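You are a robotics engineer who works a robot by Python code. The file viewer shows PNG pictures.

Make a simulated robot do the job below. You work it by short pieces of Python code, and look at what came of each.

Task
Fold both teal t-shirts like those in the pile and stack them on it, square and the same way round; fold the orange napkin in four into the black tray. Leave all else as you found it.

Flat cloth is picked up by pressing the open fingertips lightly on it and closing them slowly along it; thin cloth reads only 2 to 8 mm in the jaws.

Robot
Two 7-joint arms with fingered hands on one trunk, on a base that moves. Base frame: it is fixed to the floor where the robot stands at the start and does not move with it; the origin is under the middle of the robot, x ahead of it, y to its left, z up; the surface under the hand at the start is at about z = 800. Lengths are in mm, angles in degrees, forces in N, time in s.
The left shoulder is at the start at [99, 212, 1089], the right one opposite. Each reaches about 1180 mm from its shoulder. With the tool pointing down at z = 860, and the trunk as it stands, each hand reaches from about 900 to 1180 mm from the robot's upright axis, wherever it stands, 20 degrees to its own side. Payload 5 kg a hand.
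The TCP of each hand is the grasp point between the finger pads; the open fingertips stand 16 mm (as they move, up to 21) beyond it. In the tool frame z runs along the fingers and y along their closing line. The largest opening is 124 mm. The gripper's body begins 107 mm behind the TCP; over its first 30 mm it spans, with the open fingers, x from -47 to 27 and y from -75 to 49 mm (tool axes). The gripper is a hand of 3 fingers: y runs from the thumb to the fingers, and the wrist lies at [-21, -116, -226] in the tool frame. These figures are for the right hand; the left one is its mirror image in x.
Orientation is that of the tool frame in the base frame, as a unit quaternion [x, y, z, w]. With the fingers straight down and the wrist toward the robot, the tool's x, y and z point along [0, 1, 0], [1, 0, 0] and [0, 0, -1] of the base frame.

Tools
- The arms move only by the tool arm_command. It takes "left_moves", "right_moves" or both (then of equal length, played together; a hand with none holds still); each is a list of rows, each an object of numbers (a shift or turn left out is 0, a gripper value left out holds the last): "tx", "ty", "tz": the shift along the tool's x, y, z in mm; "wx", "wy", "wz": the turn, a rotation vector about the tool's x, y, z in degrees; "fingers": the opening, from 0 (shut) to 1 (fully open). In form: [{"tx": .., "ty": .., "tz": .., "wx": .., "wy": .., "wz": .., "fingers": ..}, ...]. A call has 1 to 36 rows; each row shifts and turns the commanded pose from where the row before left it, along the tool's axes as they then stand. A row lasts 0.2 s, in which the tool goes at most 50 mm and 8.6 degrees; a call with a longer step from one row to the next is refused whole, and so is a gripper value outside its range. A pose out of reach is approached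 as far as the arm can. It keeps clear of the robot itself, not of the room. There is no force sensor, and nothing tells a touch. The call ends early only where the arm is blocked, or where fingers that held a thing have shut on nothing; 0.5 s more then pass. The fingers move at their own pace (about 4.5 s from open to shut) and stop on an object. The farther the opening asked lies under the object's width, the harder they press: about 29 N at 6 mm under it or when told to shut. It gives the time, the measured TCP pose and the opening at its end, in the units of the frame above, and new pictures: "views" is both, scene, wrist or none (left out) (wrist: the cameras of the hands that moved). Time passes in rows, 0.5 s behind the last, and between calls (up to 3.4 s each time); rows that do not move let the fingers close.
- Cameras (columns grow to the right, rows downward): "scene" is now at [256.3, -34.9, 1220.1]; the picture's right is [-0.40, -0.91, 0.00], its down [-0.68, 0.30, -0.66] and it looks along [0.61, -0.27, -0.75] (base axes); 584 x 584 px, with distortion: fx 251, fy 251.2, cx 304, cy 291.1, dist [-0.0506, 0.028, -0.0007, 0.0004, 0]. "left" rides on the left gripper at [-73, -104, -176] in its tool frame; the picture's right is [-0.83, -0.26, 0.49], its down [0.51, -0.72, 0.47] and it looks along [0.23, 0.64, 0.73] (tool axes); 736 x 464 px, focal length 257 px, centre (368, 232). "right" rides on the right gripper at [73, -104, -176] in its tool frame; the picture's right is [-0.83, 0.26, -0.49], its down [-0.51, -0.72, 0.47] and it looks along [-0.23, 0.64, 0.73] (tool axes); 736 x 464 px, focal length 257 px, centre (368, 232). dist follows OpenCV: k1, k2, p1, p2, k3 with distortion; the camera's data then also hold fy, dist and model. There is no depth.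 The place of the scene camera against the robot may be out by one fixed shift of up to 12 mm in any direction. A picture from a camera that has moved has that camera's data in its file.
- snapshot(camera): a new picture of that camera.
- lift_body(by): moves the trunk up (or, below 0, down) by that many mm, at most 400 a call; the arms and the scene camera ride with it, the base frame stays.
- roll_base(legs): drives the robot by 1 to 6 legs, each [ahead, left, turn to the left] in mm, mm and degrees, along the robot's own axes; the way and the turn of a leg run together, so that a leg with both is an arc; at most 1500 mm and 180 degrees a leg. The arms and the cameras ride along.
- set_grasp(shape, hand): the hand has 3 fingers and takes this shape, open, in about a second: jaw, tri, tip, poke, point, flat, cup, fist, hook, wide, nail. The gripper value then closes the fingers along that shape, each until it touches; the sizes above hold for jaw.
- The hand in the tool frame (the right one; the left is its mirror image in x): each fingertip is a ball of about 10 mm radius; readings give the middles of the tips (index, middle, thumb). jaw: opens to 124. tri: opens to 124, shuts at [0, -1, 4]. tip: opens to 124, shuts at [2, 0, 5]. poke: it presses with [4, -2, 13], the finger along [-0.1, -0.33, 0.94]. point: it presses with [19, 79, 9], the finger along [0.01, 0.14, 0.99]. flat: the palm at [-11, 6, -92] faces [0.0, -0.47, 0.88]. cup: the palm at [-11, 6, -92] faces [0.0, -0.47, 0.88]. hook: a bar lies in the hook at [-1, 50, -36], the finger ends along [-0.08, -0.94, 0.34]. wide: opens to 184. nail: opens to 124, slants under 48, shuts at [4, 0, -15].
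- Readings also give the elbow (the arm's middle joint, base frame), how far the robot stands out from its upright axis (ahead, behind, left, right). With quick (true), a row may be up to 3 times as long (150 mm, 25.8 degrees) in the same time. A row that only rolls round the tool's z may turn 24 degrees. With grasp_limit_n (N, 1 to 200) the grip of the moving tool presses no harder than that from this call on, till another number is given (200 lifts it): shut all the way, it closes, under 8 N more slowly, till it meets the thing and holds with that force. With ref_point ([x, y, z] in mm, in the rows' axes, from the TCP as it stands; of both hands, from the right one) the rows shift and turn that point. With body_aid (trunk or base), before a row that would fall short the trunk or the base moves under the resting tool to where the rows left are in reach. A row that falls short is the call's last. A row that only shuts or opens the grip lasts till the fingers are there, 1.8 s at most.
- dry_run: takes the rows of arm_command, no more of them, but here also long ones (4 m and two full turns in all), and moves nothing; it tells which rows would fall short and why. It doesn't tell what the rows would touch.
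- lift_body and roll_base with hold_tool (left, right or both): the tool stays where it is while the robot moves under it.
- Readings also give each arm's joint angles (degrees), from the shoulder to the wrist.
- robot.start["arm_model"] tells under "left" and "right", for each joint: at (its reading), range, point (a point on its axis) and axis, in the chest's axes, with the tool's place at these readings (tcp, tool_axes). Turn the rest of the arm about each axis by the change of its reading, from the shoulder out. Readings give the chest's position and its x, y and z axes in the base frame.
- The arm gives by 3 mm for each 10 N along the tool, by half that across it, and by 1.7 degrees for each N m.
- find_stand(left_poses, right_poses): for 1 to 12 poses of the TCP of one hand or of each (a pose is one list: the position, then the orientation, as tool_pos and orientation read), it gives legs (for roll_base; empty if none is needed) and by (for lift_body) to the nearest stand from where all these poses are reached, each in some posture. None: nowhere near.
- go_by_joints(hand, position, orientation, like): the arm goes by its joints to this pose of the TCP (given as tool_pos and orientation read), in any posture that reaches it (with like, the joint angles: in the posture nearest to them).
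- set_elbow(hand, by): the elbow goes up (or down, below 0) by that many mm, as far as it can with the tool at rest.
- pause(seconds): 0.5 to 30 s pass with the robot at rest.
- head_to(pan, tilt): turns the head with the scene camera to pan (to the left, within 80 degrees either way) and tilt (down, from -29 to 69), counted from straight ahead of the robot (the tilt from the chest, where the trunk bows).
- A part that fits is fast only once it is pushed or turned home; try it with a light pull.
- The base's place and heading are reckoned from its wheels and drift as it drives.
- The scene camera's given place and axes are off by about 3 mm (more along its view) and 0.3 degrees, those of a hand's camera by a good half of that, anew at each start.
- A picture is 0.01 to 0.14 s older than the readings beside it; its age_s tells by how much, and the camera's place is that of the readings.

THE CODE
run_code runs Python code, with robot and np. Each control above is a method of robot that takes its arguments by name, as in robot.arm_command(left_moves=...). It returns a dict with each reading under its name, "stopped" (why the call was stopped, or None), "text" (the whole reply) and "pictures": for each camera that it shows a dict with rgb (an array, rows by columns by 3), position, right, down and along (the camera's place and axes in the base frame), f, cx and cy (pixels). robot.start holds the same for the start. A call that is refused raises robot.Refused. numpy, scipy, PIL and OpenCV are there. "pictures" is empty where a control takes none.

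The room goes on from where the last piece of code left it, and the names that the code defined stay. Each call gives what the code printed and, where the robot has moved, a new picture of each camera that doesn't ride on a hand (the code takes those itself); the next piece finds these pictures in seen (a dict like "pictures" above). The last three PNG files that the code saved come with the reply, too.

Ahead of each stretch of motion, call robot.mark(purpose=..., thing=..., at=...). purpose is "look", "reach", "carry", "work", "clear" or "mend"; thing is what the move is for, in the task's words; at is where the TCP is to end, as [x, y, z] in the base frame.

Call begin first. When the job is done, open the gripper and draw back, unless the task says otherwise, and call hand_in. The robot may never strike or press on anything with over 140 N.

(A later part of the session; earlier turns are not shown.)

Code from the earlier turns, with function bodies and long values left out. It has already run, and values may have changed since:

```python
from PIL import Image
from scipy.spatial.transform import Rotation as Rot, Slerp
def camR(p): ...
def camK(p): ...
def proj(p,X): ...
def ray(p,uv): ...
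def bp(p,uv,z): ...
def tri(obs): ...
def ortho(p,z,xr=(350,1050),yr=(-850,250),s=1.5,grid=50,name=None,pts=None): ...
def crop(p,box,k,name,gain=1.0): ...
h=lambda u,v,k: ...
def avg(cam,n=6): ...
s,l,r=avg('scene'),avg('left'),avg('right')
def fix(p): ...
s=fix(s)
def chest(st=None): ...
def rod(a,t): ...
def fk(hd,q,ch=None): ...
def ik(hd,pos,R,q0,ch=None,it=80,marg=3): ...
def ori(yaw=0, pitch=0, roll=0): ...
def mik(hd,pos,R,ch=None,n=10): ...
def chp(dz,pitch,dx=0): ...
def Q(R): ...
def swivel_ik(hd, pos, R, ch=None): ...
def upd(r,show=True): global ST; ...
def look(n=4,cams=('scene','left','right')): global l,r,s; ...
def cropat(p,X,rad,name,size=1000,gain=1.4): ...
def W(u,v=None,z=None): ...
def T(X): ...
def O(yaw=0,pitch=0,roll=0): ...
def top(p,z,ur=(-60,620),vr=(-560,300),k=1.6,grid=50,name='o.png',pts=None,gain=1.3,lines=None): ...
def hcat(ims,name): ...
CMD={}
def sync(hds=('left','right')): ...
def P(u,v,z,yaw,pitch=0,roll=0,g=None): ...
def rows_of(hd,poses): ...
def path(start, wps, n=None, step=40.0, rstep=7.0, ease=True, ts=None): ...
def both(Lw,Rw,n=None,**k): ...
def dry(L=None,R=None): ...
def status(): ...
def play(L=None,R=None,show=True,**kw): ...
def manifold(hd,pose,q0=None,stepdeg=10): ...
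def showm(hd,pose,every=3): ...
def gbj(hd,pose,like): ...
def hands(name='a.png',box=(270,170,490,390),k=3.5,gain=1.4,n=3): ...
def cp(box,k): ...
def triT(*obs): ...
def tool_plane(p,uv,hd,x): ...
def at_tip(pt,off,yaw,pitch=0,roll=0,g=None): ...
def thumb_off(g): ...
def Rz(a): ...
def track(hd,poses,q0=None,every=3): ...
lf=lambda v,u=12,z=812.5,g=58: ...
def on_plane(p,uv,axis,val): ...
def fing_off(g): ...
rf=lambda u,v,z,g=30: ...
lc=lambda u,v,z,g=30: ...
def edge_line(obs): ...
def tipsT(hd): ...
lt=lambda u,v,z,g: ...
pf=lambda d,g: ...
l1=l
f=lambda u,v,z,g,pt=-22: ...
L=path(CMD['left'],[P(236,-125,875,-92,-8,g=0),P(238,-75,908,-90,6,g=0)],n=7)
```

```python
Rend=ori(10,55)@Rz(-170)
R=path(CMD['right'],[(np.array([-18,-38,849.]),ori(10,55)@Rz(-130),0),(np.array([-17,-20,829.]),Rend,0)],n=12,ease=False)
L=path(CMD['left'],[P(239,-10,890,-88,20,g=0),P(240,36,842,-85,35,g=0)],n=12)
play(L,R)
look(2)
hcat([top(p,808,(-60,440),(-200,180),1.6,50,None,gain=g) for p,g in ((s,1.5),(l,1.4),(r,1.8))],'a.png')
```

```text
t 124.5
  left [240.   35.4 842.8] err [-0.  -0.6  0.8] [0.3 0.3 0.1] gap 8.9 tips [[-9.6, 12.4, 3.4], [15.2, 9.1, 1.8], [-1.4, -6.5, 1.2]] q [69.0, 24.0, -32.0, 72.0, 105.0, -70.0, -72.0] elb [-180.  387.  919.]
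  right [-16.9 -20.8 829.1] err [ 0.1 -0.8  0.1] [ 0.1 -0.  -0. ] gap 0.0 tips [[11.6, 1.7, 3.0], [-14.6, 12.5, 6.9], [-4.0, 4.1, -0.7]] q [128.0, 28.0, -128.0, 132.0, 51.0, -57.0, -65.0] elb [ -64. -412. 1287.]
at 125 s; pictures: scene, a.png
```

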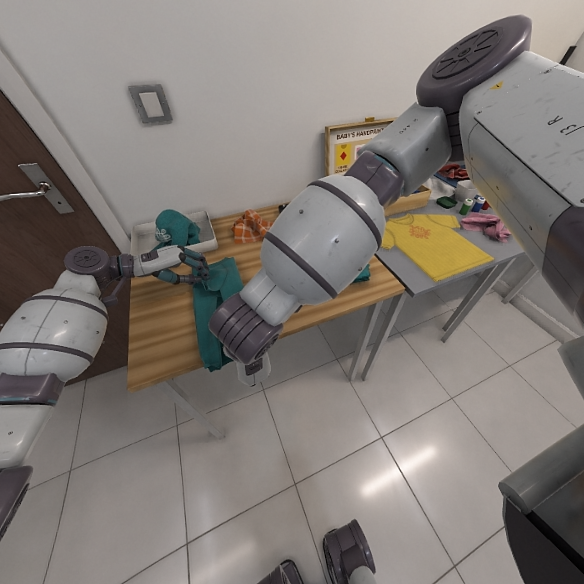

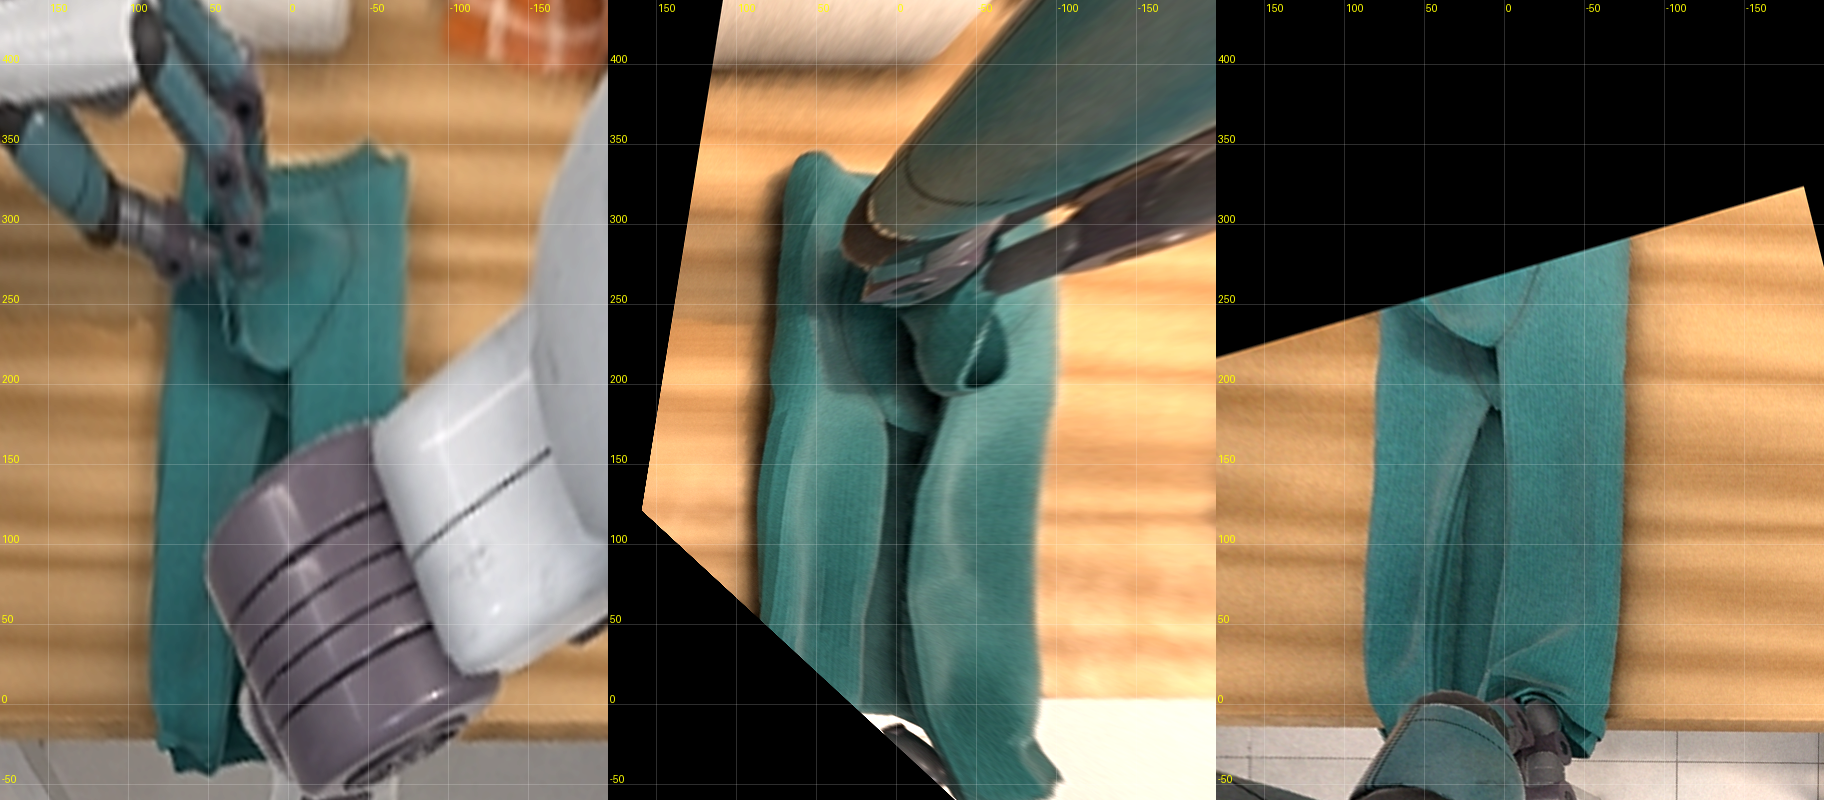

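```python
p0,Rm,_=CMD['right'];f0=p0+Rm@np.array([0,7,4.5])
pf=lambda d,g:(f0+np.array(d)-Rm@np.array([0,max(g/2+10,7) if g>0 else 7,4.5]),Rm,g)
R=[pf([1,0,-1],0),pf([3,0,-3],0),pf([4,0,-4],0),pf([4,0,-4],10),pf([4,0,-4],16),pf([4,0,-4],22),pf([4,0,-4],28),pf([3,0,-4],34),pf([-4,0,-4],34),pf([-14,0,-5],34),pf([-28,0,-6],34),pf([-44,0,-4],34),pf([-58,-4,6],34)]
t0=np.array([240,31,824.])
lt2=lambda d,g,pt=35: at_tip(t0+np.array(d),[0,-max(g/2+10,7) if g>0 else -7,4 if g>0 else 1],-85,pt,g=g)
L=[lt2([0,7,10],0),lt2([0,3,5],0),lt2([0,1,2],0),lt2([0,2,2],12),lt2([0,4,2],18),lt2([0,6,2],24),lt2([0,9,2],30),lt2([0,14,3],34),lt2([0,24,5],34),lt2([0,36,12],34),lt2([-4,46,28],34),lt2([-14,54,50],34),lt2([-25,60,70],34)]
robot.mark(purpose='clear',thing='right side of the teal t-shirt',at=W(L[-1][0]).round().tolist())
play(L,R)
look(2)
hcat([top(p,808,(-60,440),(-200,180),1.6,50,None,gain=g) for p,g in ((s,1.5),(l,1.4),(r,1.8))],'a.png')
```

```text
t 128.3
  left [216.3  70.6 913.4] err [-0.4 -0.7  0.6] [ 0.2 -0.2  0.1] gap 32.9 tips [[-8.4, 25.3, 5.3], [15.0, 26.6, 5.0], [0.0, -27.6, 2.8]] q [69.0, 30.0, -30.0, 81.0, 106.0, -71.0, -65.0] elb [-193.  431.  934.]
  right [-64.2 -26.3 850.8] err [-0.9 -0.9 -0.3] [ 0.   0.1 -0.1] gap 32.5 tips [[8.3, 26.1, 4.7], [-16.4, 26.5, 4.7], [0.3, -27.5, 3.7]] q [129.0, 28.0, -127.0, 139.0, 49.0, -62.0, -60.0] elb [ -66. -415. 1294.]
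at 128 s; pictures: scene, a.png
```

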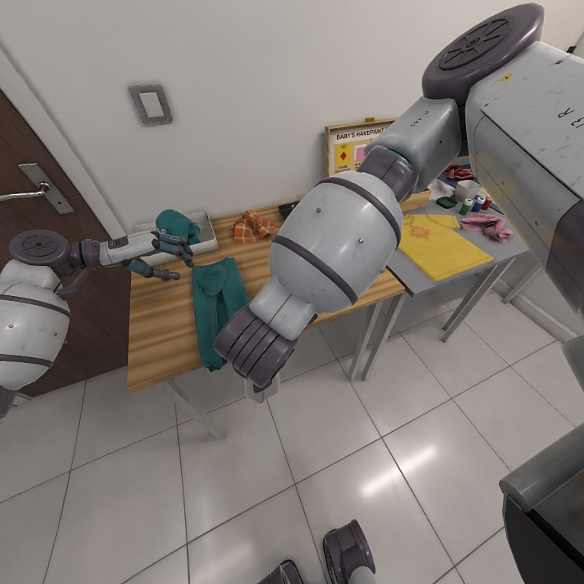

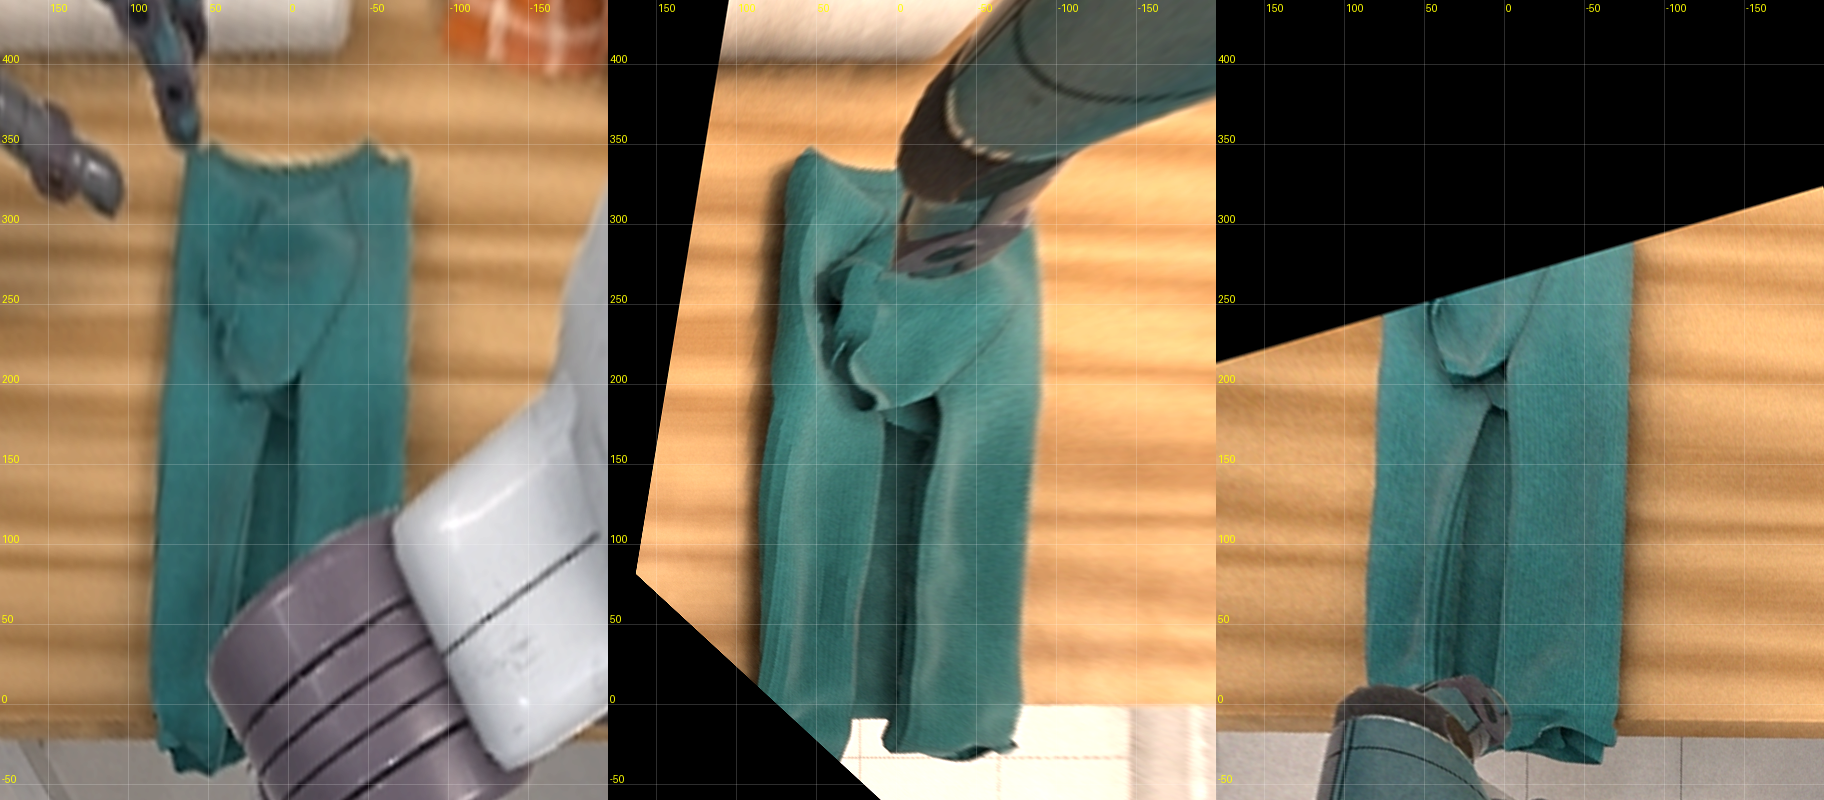

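```python
def Ry(a): return Rot.from_euler('y',a,degrees=True).as_matrix()
def th_pose(hd,u,v,z,g,yaw=25,pitch=58):
    return at_tip([u,v,z],[0,-max(g/2+10,11)-(1 if g>6 else 0),4.5],yaw if hd=='right' else -yaw,pitch,g=g)
Lp=th_pose('left',-60,66,762,60);Rp=th_pose('right',-60,-46,768,60)
print(Lp[0],Rp[0])
Lw=[P(90,140,915,-65,42,g=60),P(-45,110,860,-35,54,g=60),Lp]
Rw=[(np.array([-70,-50,850.]),ori(15,56)@Rz(-110),60),(np.array([-62,-60,825.]),ori(22,57)@Rz(-45),60),Rp]
L,R=both(Lw,Rw,n=26)
def halffold(hd,p0,R0_,uend,zend,phi=112,n=26,zap=1000):
    out=[]
    wps=[(np.array([p0[0]-8,p0[1],p0[2]+70]),Ry(12)@R0_,0),(np.array([p0[0]+5,p0[1],zap-35]),Ry(35)@R0_,0),(np.array([p0[0]+90,p0[1],zap-10]),Ry(60)@R0_,0),(np.array([uend-45,p0[1],zend+70]),Ry(92)@R0_,0),(np.array([uend,p0[1],zend]),Ry(phi)@R0_,0)]
    return path((p0,R0_,0),wps,n)
gl=th_pose('left',-20,64,797,0);gr=th_pose('right',-20,-44,803,0)
HL=halffold('left',gl[0],gl[1],240,845);HR=halffold('right',gr[0],gr[1],240,845)
dry(L[1::3]+[Lp,gl]+HL[::1],R[1::3]+[Rp,gr]+HR[::1])
```

```text
[-43.76759849  58.43070686 799.15460863] [-43.76759849 -38.43070686 805.15460863]
left_moves 37 max 55.1 8.7
right_moves 37 max 27.7 19.8
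Traceback (most recent call last):
  File "code57", line 16, in <module>
    dry(L[1::3]+[Lp,gl]+HL[::1],R[1::3]+[Rp,gr]+HR[::1])
    ~~~^^^^^^^^^^^^^^^^^^^^^^^^^^^^^^^^^^^^^^^^^^^^^^^^^
  File "code11", line 69, in dry
    print(robot.dry_run(**kw)['text'])
          ~~~~~~~~~~~~~^^^^^^
Refused: the rows must be a list of 1 to 36 entries
at 128 s; pictures: none, as the robot has not moved
```

```python
dry(L[1::3]+[gl]+HL[1::2],R[1::3]+[gr]+HR[1::2])
q=track('left',L+[gl]+HL,every=5);q=track('right',R+[gr]+HR,every=5)
```

```text
left_moves 23 max 55.1 9.1
right_moves 23 max 45.4 19.8
left hand would fall short: row 13, 14, 15 (row 13: joint 4 at its end (1 is at the shoulder); short by 20.0 mm and 4.0 degrees; another posture of the arm reaches the last pose; with body_aid the robot looks for a place from which the rows are in reach)
right hand would fall short: row 13, 14, 15 (row 13: joint 4 at its end (1 is at the shoulder); short by 19.0 mm and 5.0 degrees; another posture of the arm reaches the last pose; with body_aid the robot looks for a place from which the rows are in reach)
left fingertips at the last pose, as now bent (base frame): [[664.0, -108.0, 826.0], [662.0, -87.0, 817.0], [634.0, -86.0, 865.0]]
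right fingertips at the last pose, as now bent (base frame): [[658.0, -185.0, 826.0], [653.0, -207.0, 816.0], [624.0, -202.0, 864.0]]
0 True [68, 30, -29, 82, 107, -70, -65] m 44 elb [-201.  438.  930.] wr [ 208.  302. 1030.]
5 True [52, 39, -20, 101, 106, -58, -58] m 42 elb [-313.  505.  901.] wr [  88.  355. 1016.]
10 True [34, 44, -12, 117, 100, -42, -51] m 26 elb [-424.  536.  887.] wr [-33. 358. 996.]
15 True [14, 41, -6, 131, 83, -24, -43] m 13 elb [-550.  525.  873.] wr [-164.  323.  952.]
20 True [2, 28, -7, 134, 66, -15, -42] m 10 elb [-648.  431.  833.] wr [-241.  265.  893.]
25 True [1, 19, -16, 127, 59, -2, -49] m 16 elb [-671.  358.  810.] wr [-264.  184.  821.]
30 False [7, -4, -2, 141, 34, -47, -27] m 3 elb [-630.  178.  772.] wr [-232.  190.  966.]
31 False [13, 5, -5, 141, 27, -50, -10] m 3 elb [-587.  248.  762.] wr [-211.  193.  989.]
32 False [20, 18, -11, 141, 22, -54, 10] m 3 elb [-522.  350.  774.] wr [-187.  197. 1020.]
33 False [31, 34, -21, 141, 20, -57, 32] m 3 elb [-438.  467.  831.] wr [-166.  199. 1055.]
34 False [49, 49, -37, 141, 21, -58, 54] m 3 elb [-353.  561.  937.] wr [-150.  197. 1088.]
35 False [68, 58, -55, 141, 25, -59, 68] m 3 elb [-300.  599. 1031.] wr [-140.  195. 1115.]
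36 False [78, 59, -62, 141, 30, -61, 73] m 3 elb [-276.  605. 1072.] wr [-134.  191. 1138.]
40 True [89, 53, -62, 126, 58, -66, 64] m 18 elb [-215.  574. 1098.] wr [ -17.  189. 1192.]
45 True [94, 42, -66, 97, 81, -73, 50] m 41 elb [-143.  504. 1095.] wr [ 161.  189. 1163.]
50 True [97, 27, -70, 63, 95, -85, 36] m 29 elb [ -81.  397. 1085.] wr [ 310.  189. 1073.]
52 True [97, 22, -71, 51, 98, -89, 31] m 25 elb [ -66.  357. 1083.] wr [ 342.  189. 1041.]
0 True [127, 31, -125, 139, 49, -62, -61] m 4 elb [ -74. -434. 1277.] wr [-178.  -52. 1077.]
3 False [117, 44, -117, 141, 42, -55, -57] m 3 elb [-133. -524. 1210.] wr [-175. -105. 1069.]
4 False [114, 48, -116, 141, 40, -51, -55] m 3 elb [-154. -545. 1195.] wr [-173. -123. 1063.]
5 False [111, 51, -114, 141, 37, -47, -52] m 3 elb [-176. -565. 1180.] wr [-173. -140. 1056.]
6 False [108, 55, -112, 141, 34, -43, -49] m 3 elb [-199. -582. 1165.] wr [-174. -156. 1047.]
7 False [103, 57, -108, 141, 30, -39, -45] m 3 elb [-223. -597. 1149.] wr [-178. -171. 1037.]
8 False [98, 60, -104, 141, 26, -35, -41] m 3 elb [-248. -610. 1132.] wr [-183. -184. 1027.]
9 False [92, 62, -100, 141, 22, -32, -35] m 3 elb [-271. -619. 1116.] wr [-189. -196. 1017.]
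10 False [86, 64, -95, 141, 17, -29, -29] m 3 elb [-294. -627. 1102.] wr [-195. -205. 1007.]
15 True [42, 63, -58, 137, -15, -14, 10] m 7 elb [-417. -626. 1002.] wr [-219. -236.  933.]
20 True [10, 41, -27, 132, -24, -5, 25] m 12 elb [-577. -516.  869.] wr [-247. -220.  865.]
25 True [2, 19, -19, 128, -21, -3, 29] m 16 elb [-662. -356.  805.] wr [-264. -165.  827.]
30 False [17, 30, -24, 141, -4, -37, 32] m 3 elb [-547. -436.  811.] wr [-231. -170.  970.]
31 False [18, 23, -19, 141, 9, -44, 20] m 3 elb [-536. -391.  789.] wr [-209. -172.  993.]
32 False [21, 14, -13, 141, 19, -56, 8] m 3 elb [-517. -318.  765.] wr [-187. -174. 1022.]
33 False [26, 9, -10, 141, 22, -68, 7] m 3 elb [-476. -278.  757.] wr [-166. -175. 1057.]
34 False [32, 10, -11, 141, 23, -77, 12] m 3 elb [-428. -290.  764.] wr [-151. -174. 1089.]
35 False [37, 14, -14, 141, 24, -84, 20] m 3 elb [-387. -320.  778.] wr [-141. -172. 1116.]
36 False [41, 17, -15, 141, 26, -89, 26] m 3 elb [-354. -339.  792.] wr [-135. -170. 1138.]
40 True [58, 19, -18, 126, 40, -101, 37] m 14 elb [-237. -358.  856.] wr [ -17. -169. 1192.]
45 True [73, 22, -29, 97, 57, -99, 41] m 15 elb [-158. -376.  935.] wr [ 161. -169. 1163.]
50 True [85, 18, -42, 62, 72, -99, 36] m 15 elb [ -94. -335. 1002.] wr [ 310. -169. 1073.]
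52 True [88, 15, -46, 51, 75, -99, 32] m 15 elb [ -77. -312. 1023.] wr [ 342. -169. 1041.]
at 128 s; pictures: scene
```

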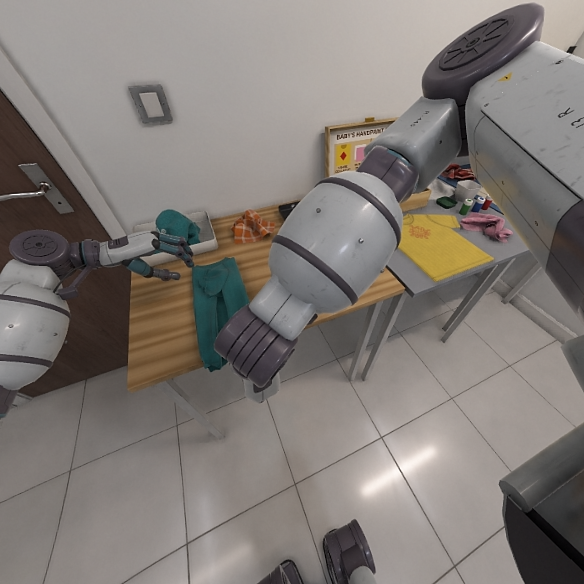

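```python
Rw=[(np.array([-66,-45,838.]),ori(15,56)@Rz(-110),60),(np.array([-62,-52,818.]),ori(22,57)@Rz(-45),60),Rp]
Lp=th_pose('left',-72,70,760,60);Rp=th_pose('right',-72,-50,766,60)
Lw=[P(90,150,915,-65,42,g=60),P(-40,125,855,-35,54,g=60),Lp];Rw[-1]=Rp
L,R=both(Lw,Rw,n=26)
dry(L,R)
robot.mark(purpose='reach',thing='hem of the teal t-shirt',at=W(Lp[0]).round().tolist())
play(L,R)
look(3)
hands('b.png',box=(270,150,510,390),k=3.2)
top(s,803,(-100,380),(-200,200),2,50,'a.png',gain=1.5);
```

```text
left_moves 26 max 20.1 3.0
right_moves 26 max 3.2 6.6
every row is in reach
left fingertips at the last pose, as now bent (base frame): [[369.0, -86.0, 817.0], [381.0, -66.0, 817.0], [347.0, -64.0, 774.0]]
right fingertips at the last pose, as now bent (base frame): [[364.0, -162.0, 823.0], [372.0, -184.0, 823.0], [339.0, -179.0, 778.0]]
t 134.7
  left [-55.7  62.6 798.3] err [0.1 0.1 1.1] [ 0.  -0.2 -0.2] gap 58.5 tips [[-8.9, 39.4, 4.7], [15.2, 39.6, 5.4], [0.8, -41.1, 2.4]] q [0.0, 22.0, -17.0, 128.0, 60.0, 1.0, -50.0] elb [-676.  380.  820.]
  right [-55.9 -43.2 802.9] err [-0.2 -0.7 -0.3] [0.1 0.1 0.1] gap 59.4 tips [[7.6, 39.0, 5.0], [-16.3, 40.0, 4.6], [0.1, -40.1, 3.9]] q [0.0, 19.0, -18.0, 128.0, -40.0, -2.0, 48.0] elb [-674. -361.  812.]
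at 135 s; pictures: scene, b.png, a.png
```

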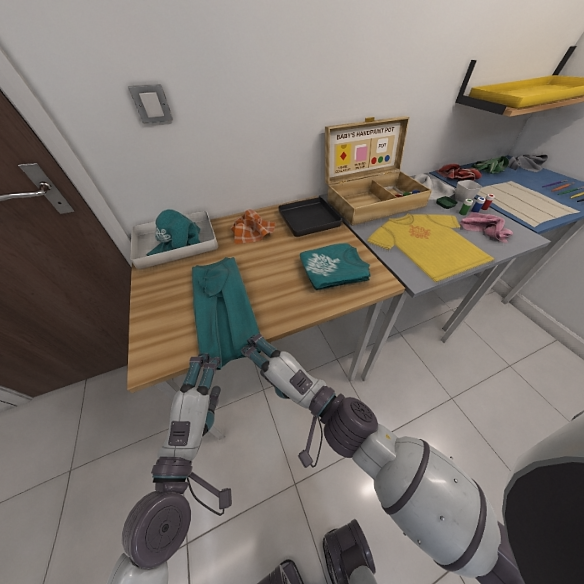

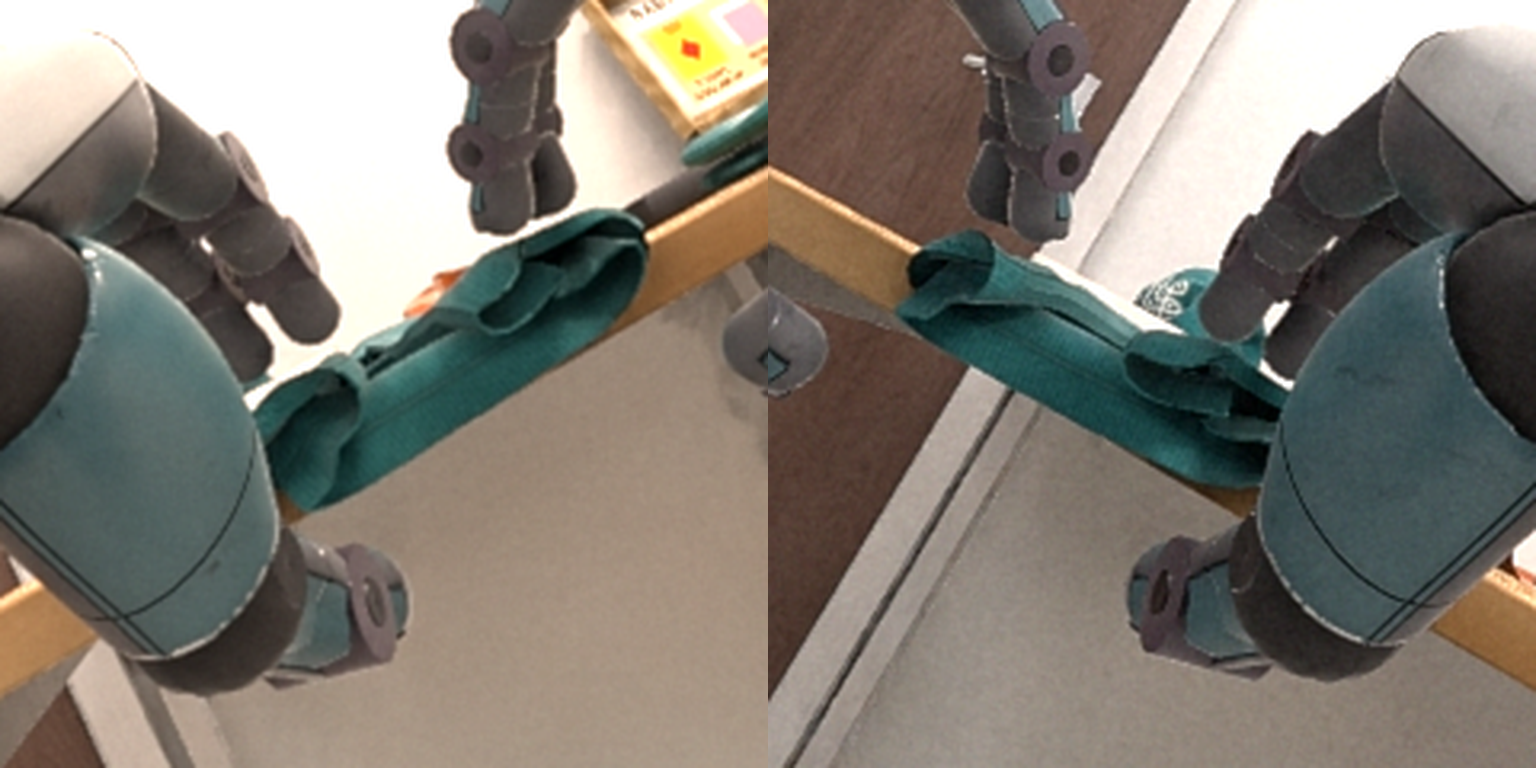

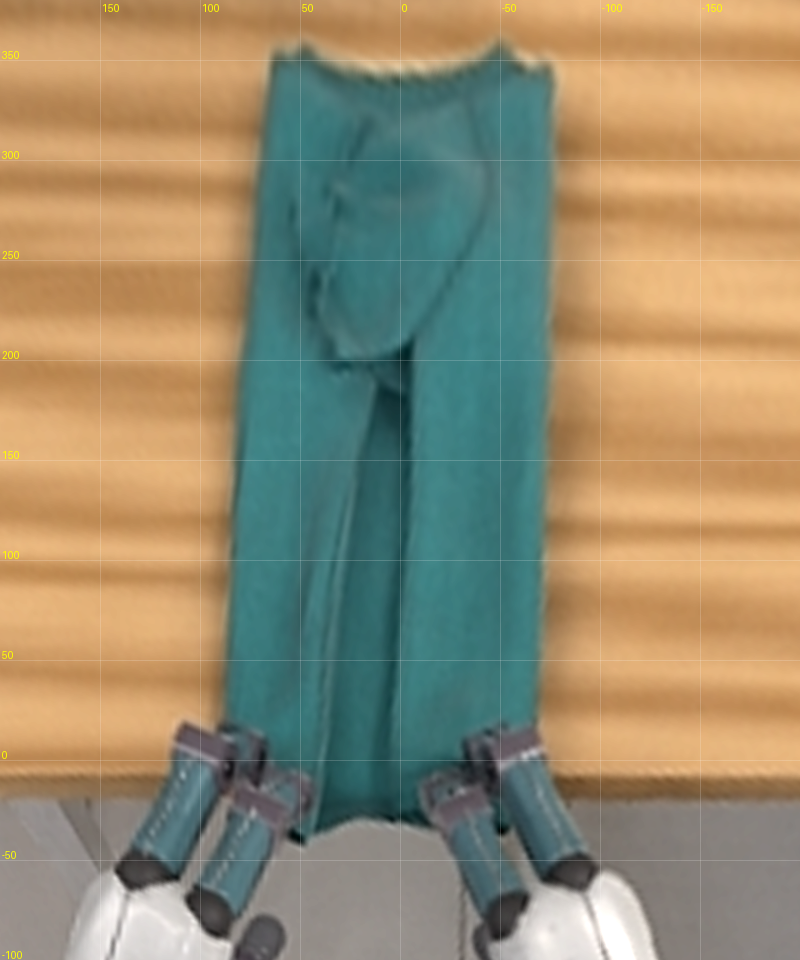

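```python
robot.mark(purpose='reach',thing='hem of the teal t-shirt',at=W(gl[0]).round().tolist())
seq=[(-60,760,60),(-44,761,60),(-28,762,60),(-18,763,60),(-16,769,60),(-16,777,58),(-16.5,785,53),(-17,791,48),(-18,794,43),(-18,796,38),(-19,797,33),(-19,797,28),(-19,797,23),(-20,798,18),(-20,798,13),(-20,798,8),(-20,798,0),(-20,798,0),(-20,798,0)]
L=[th_pose('left',u,max(63,70-2*i),z,g) for i,(u,z,g) in enumerate(seq)]
R=[th_pose('right',u,min(-44,-50+2*i),z+6,g) for i,(u,z,g) in enumerate(seq)]
play(L,R,grasp_limit_n=20)
hands('b.png',box=(270,150,510,390),k=3.2)
```

```text
t 139.2
  left [-18.2  62.9 811. ] err [-0.   0.7  1.3] [-0.  -0.2 -0.4] gap 14.2 tips [[-8.6, 12.6, 4.3], [14.6, 13.4, 3.7], [-0.8, -9.8, 1.1]] q [4.0, 16.0, -13.0, 127.0, 64.0, -7.0, -54.0] elb [-655.  333.  796.]
  right [-18.5 -43.2 816.2] err [-0.3 -0.   0.5] [ 0.1 -0.1  0.2] gap 9.2 tips [[8.2, -1.5, 4.0], [-15.8, 2.8, 4.8], [-0.3, -30.6, 3.1]] q [7.0, 22.0, -21.0, 127.0, -38.0, -6.0, 49.0] elb [-626. -381.  803.]
at 140 s; pictures: scene, b.png
```

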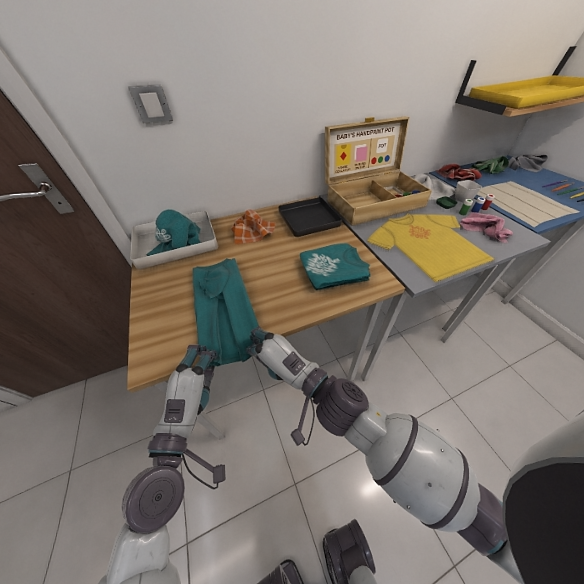

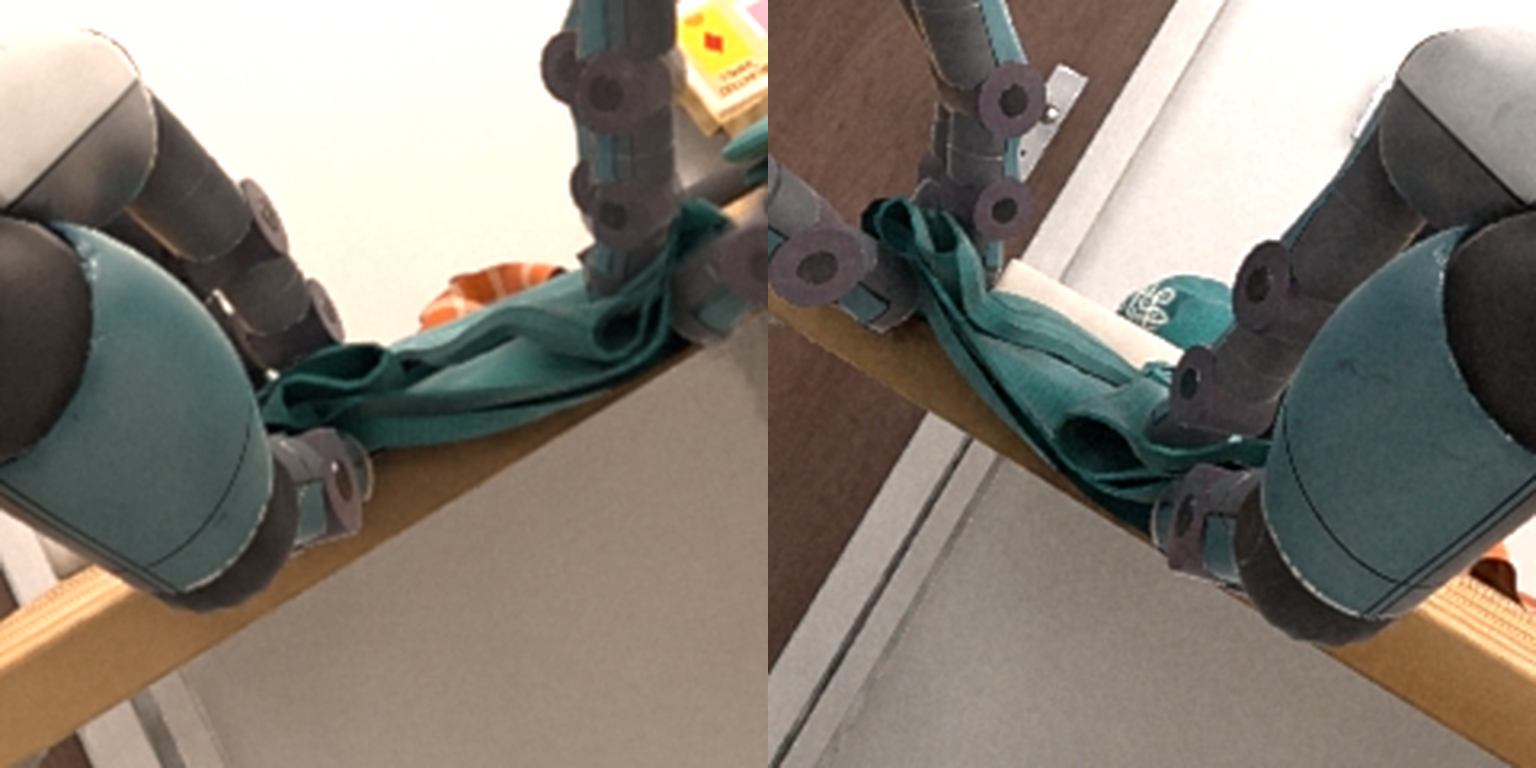

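```python
def sh(hd,d,g=None,Rp=None):
    p,Rm,g0=CMD[hd];return (p+np.array(d,float),Rm if Rp is None else Rp@Rm,g0 if g is None else g)
ds=[[-3,0,1],[-6,0,2],[-9,0,4],[-11,0,6],[-12,0,7]]
play([sh('left',d) for d in ds],[sh('right',d) for d in ds])
hands('b.png',box=(270,150,510,390),k=3.2)
```

```text
t 141.2
  left [-29.9  62.2 817.3] err [0.3 0.  0.6] [-0.  -0.2 -0.4] gap 14.1 tips [[-8.6, 12.6, 4.3], [14.6, 13.4, 3.7], [-0.8, -9.8, 1.1]] q [2.0, 15.0, -12.0, 128.0, 63.0, -7.0, -54.0] elb [-668.  330.  800.]
  right [-29.9 -43.2 822.9] err [ 0.2 -0.1  0.2] [ 0.1 -0.1  0.1] gap 0.4 tips [[5.8, -0.7, 2.5], [-14.6, -0.9, 3.6], [-2.5, -20.5, 1.2]] q [5.0, 23.0, -21.0, 129.0, -38.0, -7.0, 49.0] elb [-636. -384.  807.]
at 142 s; pictures: scene, b.png
```

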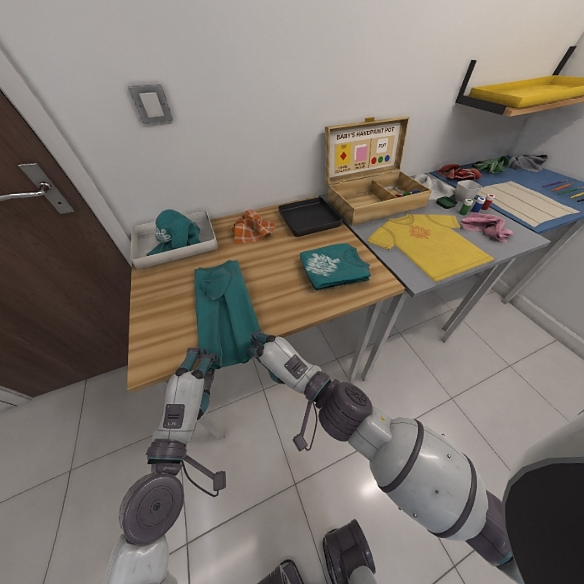

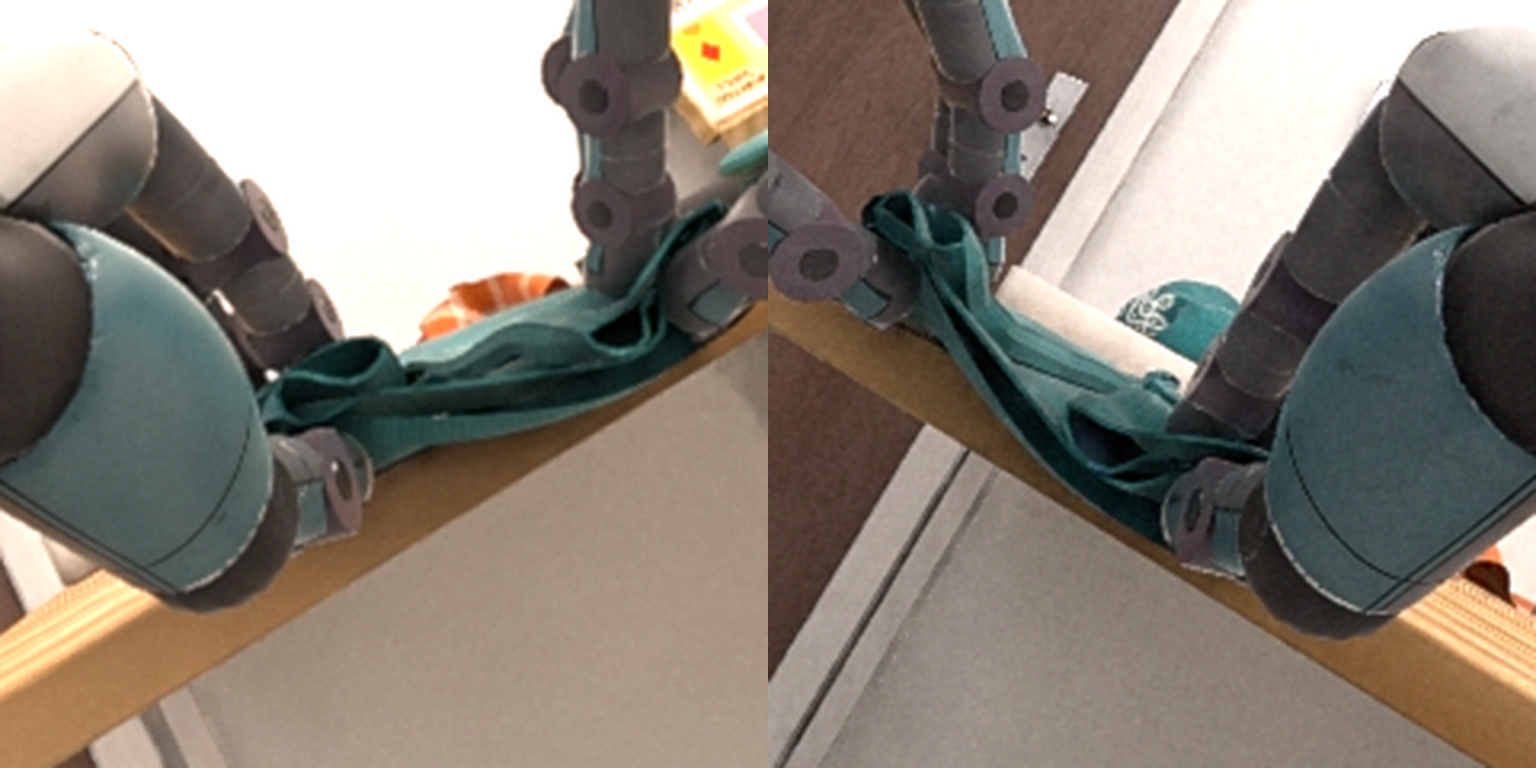

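```python
robot.mark(purpose='work',thing='fold the teal t-shirt in half',at=W(245,58,848).round().tolist())
RL0,RR0=CMD['left'][1],CMD['right'][1]
def hf(u,z,phi,vl=60,vr=-45,dzr=6):
    return (np.array([u,vl,z],float),Ry(phi)@RL0,0),(np.array([u+2,vr,z+dzr],float)+(Ry(phi)@RR0)@np.array([0,10,0.])-np.array([5,2,8.]),Ry(phi)@RR0,0)
w1=[hf(-78,815,0)]
L,R=both([w[0] for w in w1],[w[1] for w in w1],n=4)
w2=[hf(-25,862,8),hf(38,922,35),hf(100,958,55)]
L+=path(L[-1],[w[0] for w in w2],n=13);R+=path(R[-1],[w[1] for w in w2],n=13)
dry(L,R);play(L,R)
look(2)
hcat([Image.fromarray(l['rgb']),Image.fromarray(np.clip(r['rgb']*1.5,0,255).astype(np.uint8))],'b.png')
hcat([top(p,808,(-60,440),(-200,180),1.6,50,None,gain=g) for p,g in ((s,1.5),(l,1.4),(r,1.8))],'a.png')
```

```text
left_moves 17 max 28.3 5.1
right_moves 17 max 28.4 5.1
every row is in reach
left fingertips at the last pose, as now bent (base frame): [[522.0, -98.0, 959.0], [531.0, -77.0, 953.0], [503.0, -83.0, 958.0]]
right fingertips at the last pose, as now bent (base frame): [[509.0, -184.0, 956.0], [513.0, -203.0, 949.0], [492.0, -194.0, 953.0]]
t 146.4
  left [ 99.7  59.7 959.4] err [-0.3 -0.3  1.4] [-0.1 -0.2 -0.1] gap 5.4 tips [[-7.3, 10.4, 4.3], [15.2, 11.4, 4.0], [-1.3, -9.5, 4.0]] q [52.0, 15.0, -13.0, 124.0, 34.0, -95.0, 26.0] elb [-274.  327.  825.]
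  right [106.5 -46.  957. ] err [-0.2 -1.2  0.1] [ 0.1 -0.1 -0. ] gap 0.4 tips [[5.8, -0.7, 2.5], [-15.9, -1.7, 3.0], [-2.5, -20.5, 1.2]] q [64.0, 36.0, -35.0, 123.0, 44.0, -78.0, 47.0] elb [-237. -475.  927.]
at 147 s; pictures: scene, b.png, a.png
```

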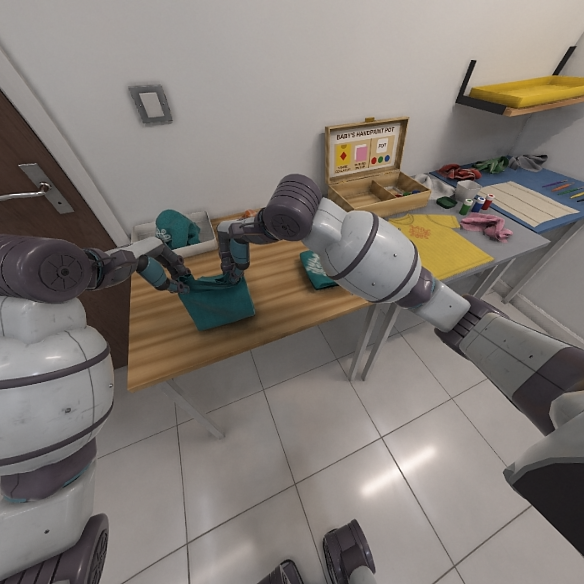

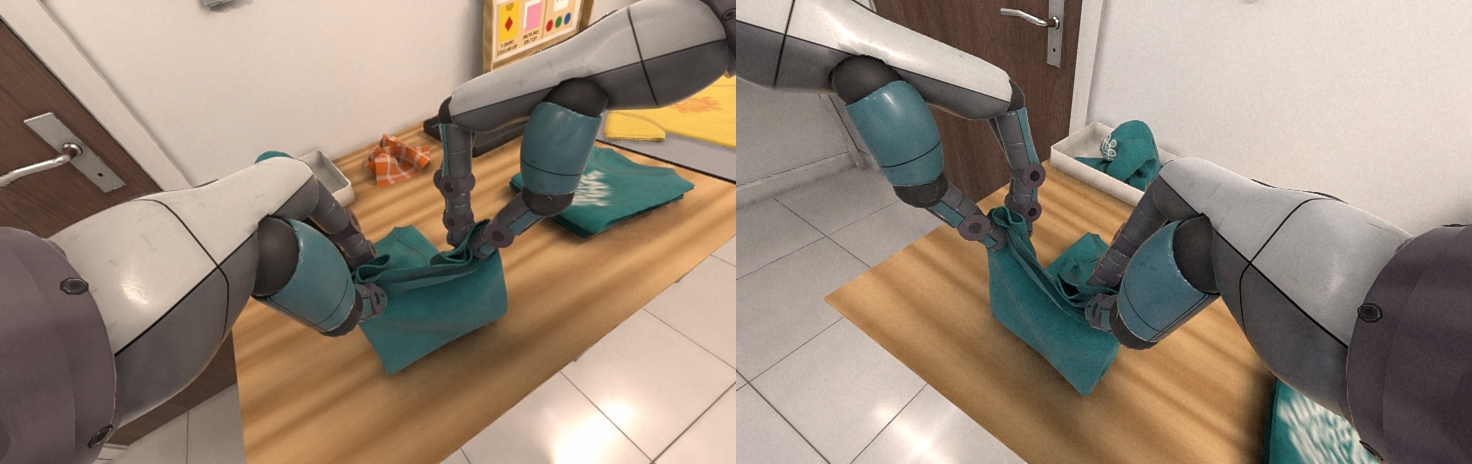

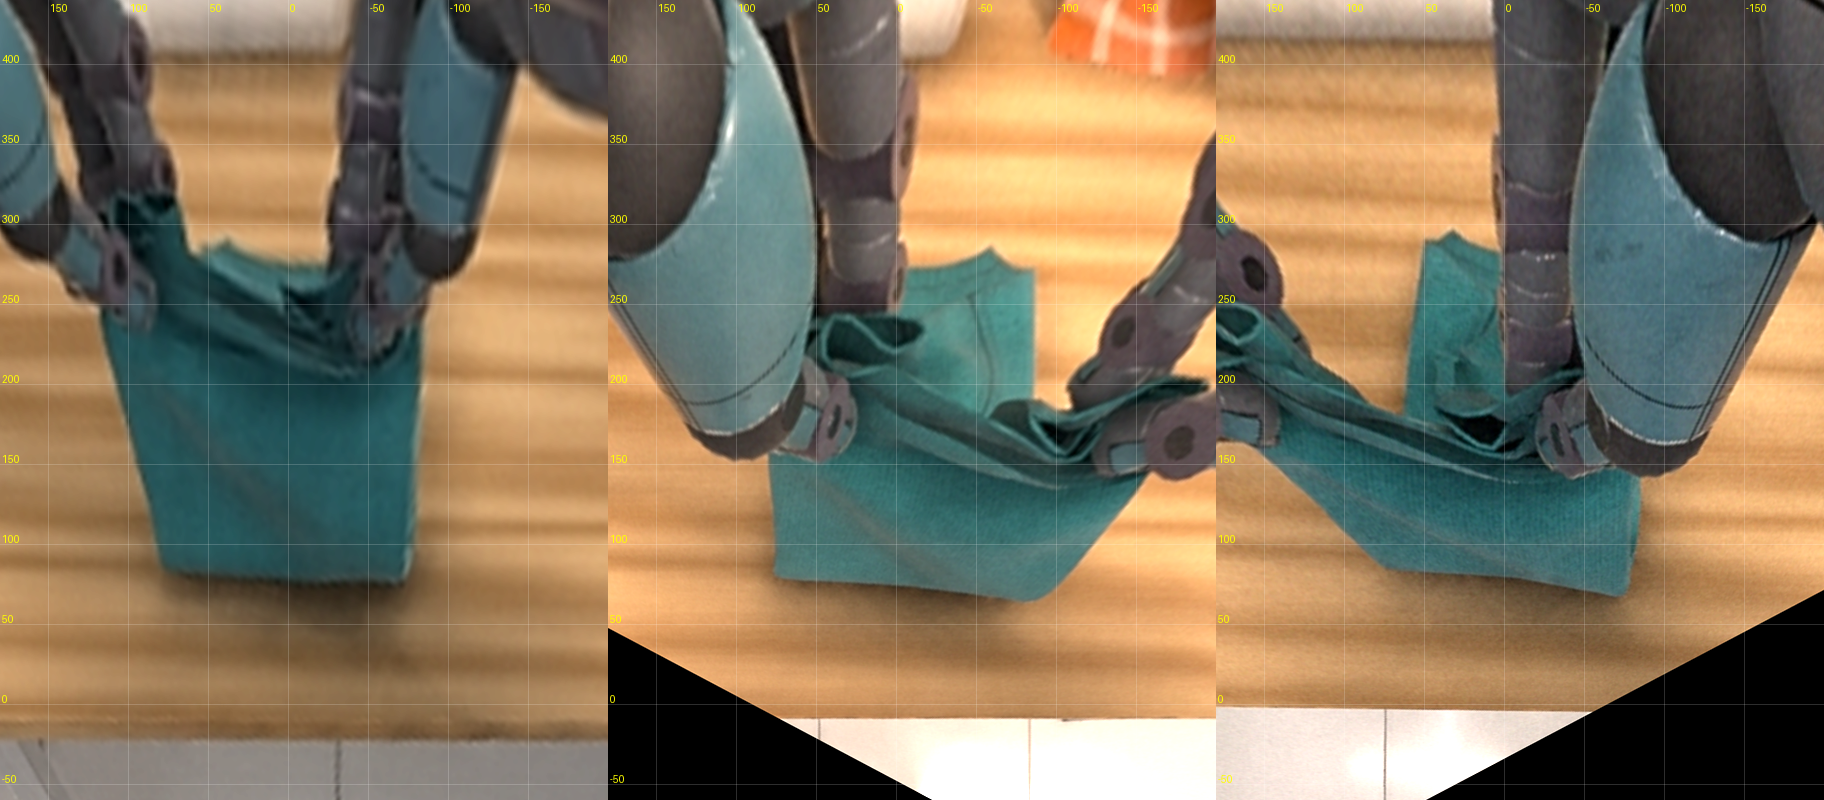

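```python
def hf2(ul,vl,ur,vr,z,phi,yaw):
    A_=Rz(yaw)@Ry(phi)
    return (np.array([ul,vl,z],float),A_@RL0,0),(np.array([ur,vr,z+3],float)+(A_@RR0)@np.array([0,10,0.]),A_@RR0,0)
w=[hf2(185,50,178,-55,925,82,-3),hf2(243,42,235,-63,872,100,-5),hf2(261,40,253,-65,843,108,-5)]
L,R=both([a[0] for a in w],[a[1] for a in w],n=13)
dry(L,R);play(L,R)
look(2)
hcat([Image.fromarray(l['rgb']),Image.fromarray(np.clip(r['rgb']*1.5,0,255).astype(np.uint8))],'b.png')
hcat([top(p,815,(20,380),(-160,140),2,50,None,gain=g) for p,g in ((s,1.5),(l,1.4),(r,1.8))],'a.png')
```

```text
left_moves 13 max 21.1 4.6
right_moves 13 max 21.3 4.6
every row is in reach
left fingertips at the last pose, as now bent (base frame): [[675.0, -130.0, 837.0], [675.0, -109.0, 828.0], [663.0, -116.0, 850.0]]
right fingertips at the last pose, as now bent (base frame): [[662.0, -214.0, 840.0], [655.0, -232.0, 833.0], [647.0, -224.0, 851.0]]
t 150.2
  left [260.3  39.3 845.1] err [-0.7 -0.7  2.1] [0.2 0.  0. ] gap 1.4 tips [[-7.7, 10.6, 5.7], [15.1, 9.0, 3.8], [-0.1, -10.3, 2.7]] q [89.0, 10.0, -40.0, 45.0, 66.0, -101.0, 22.0] elb [ -67.  274. 1030.]
  right [259.8 -63.3 839.2] err [0.  0.1 0.4] [0.1 0.  0.1] gap 0.4 tips [[6.5, -2.2, 2.8], [-15.9, -1.7, 3.0], [-2.5, -20.5, 1.2]] q [85.0, 15.0, -38.0, 53.0, 68.0, -98.0, 33.0] elb [ -88. -318. 1005.]
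at 150 s; pictures: scene, b.png, a.png
```

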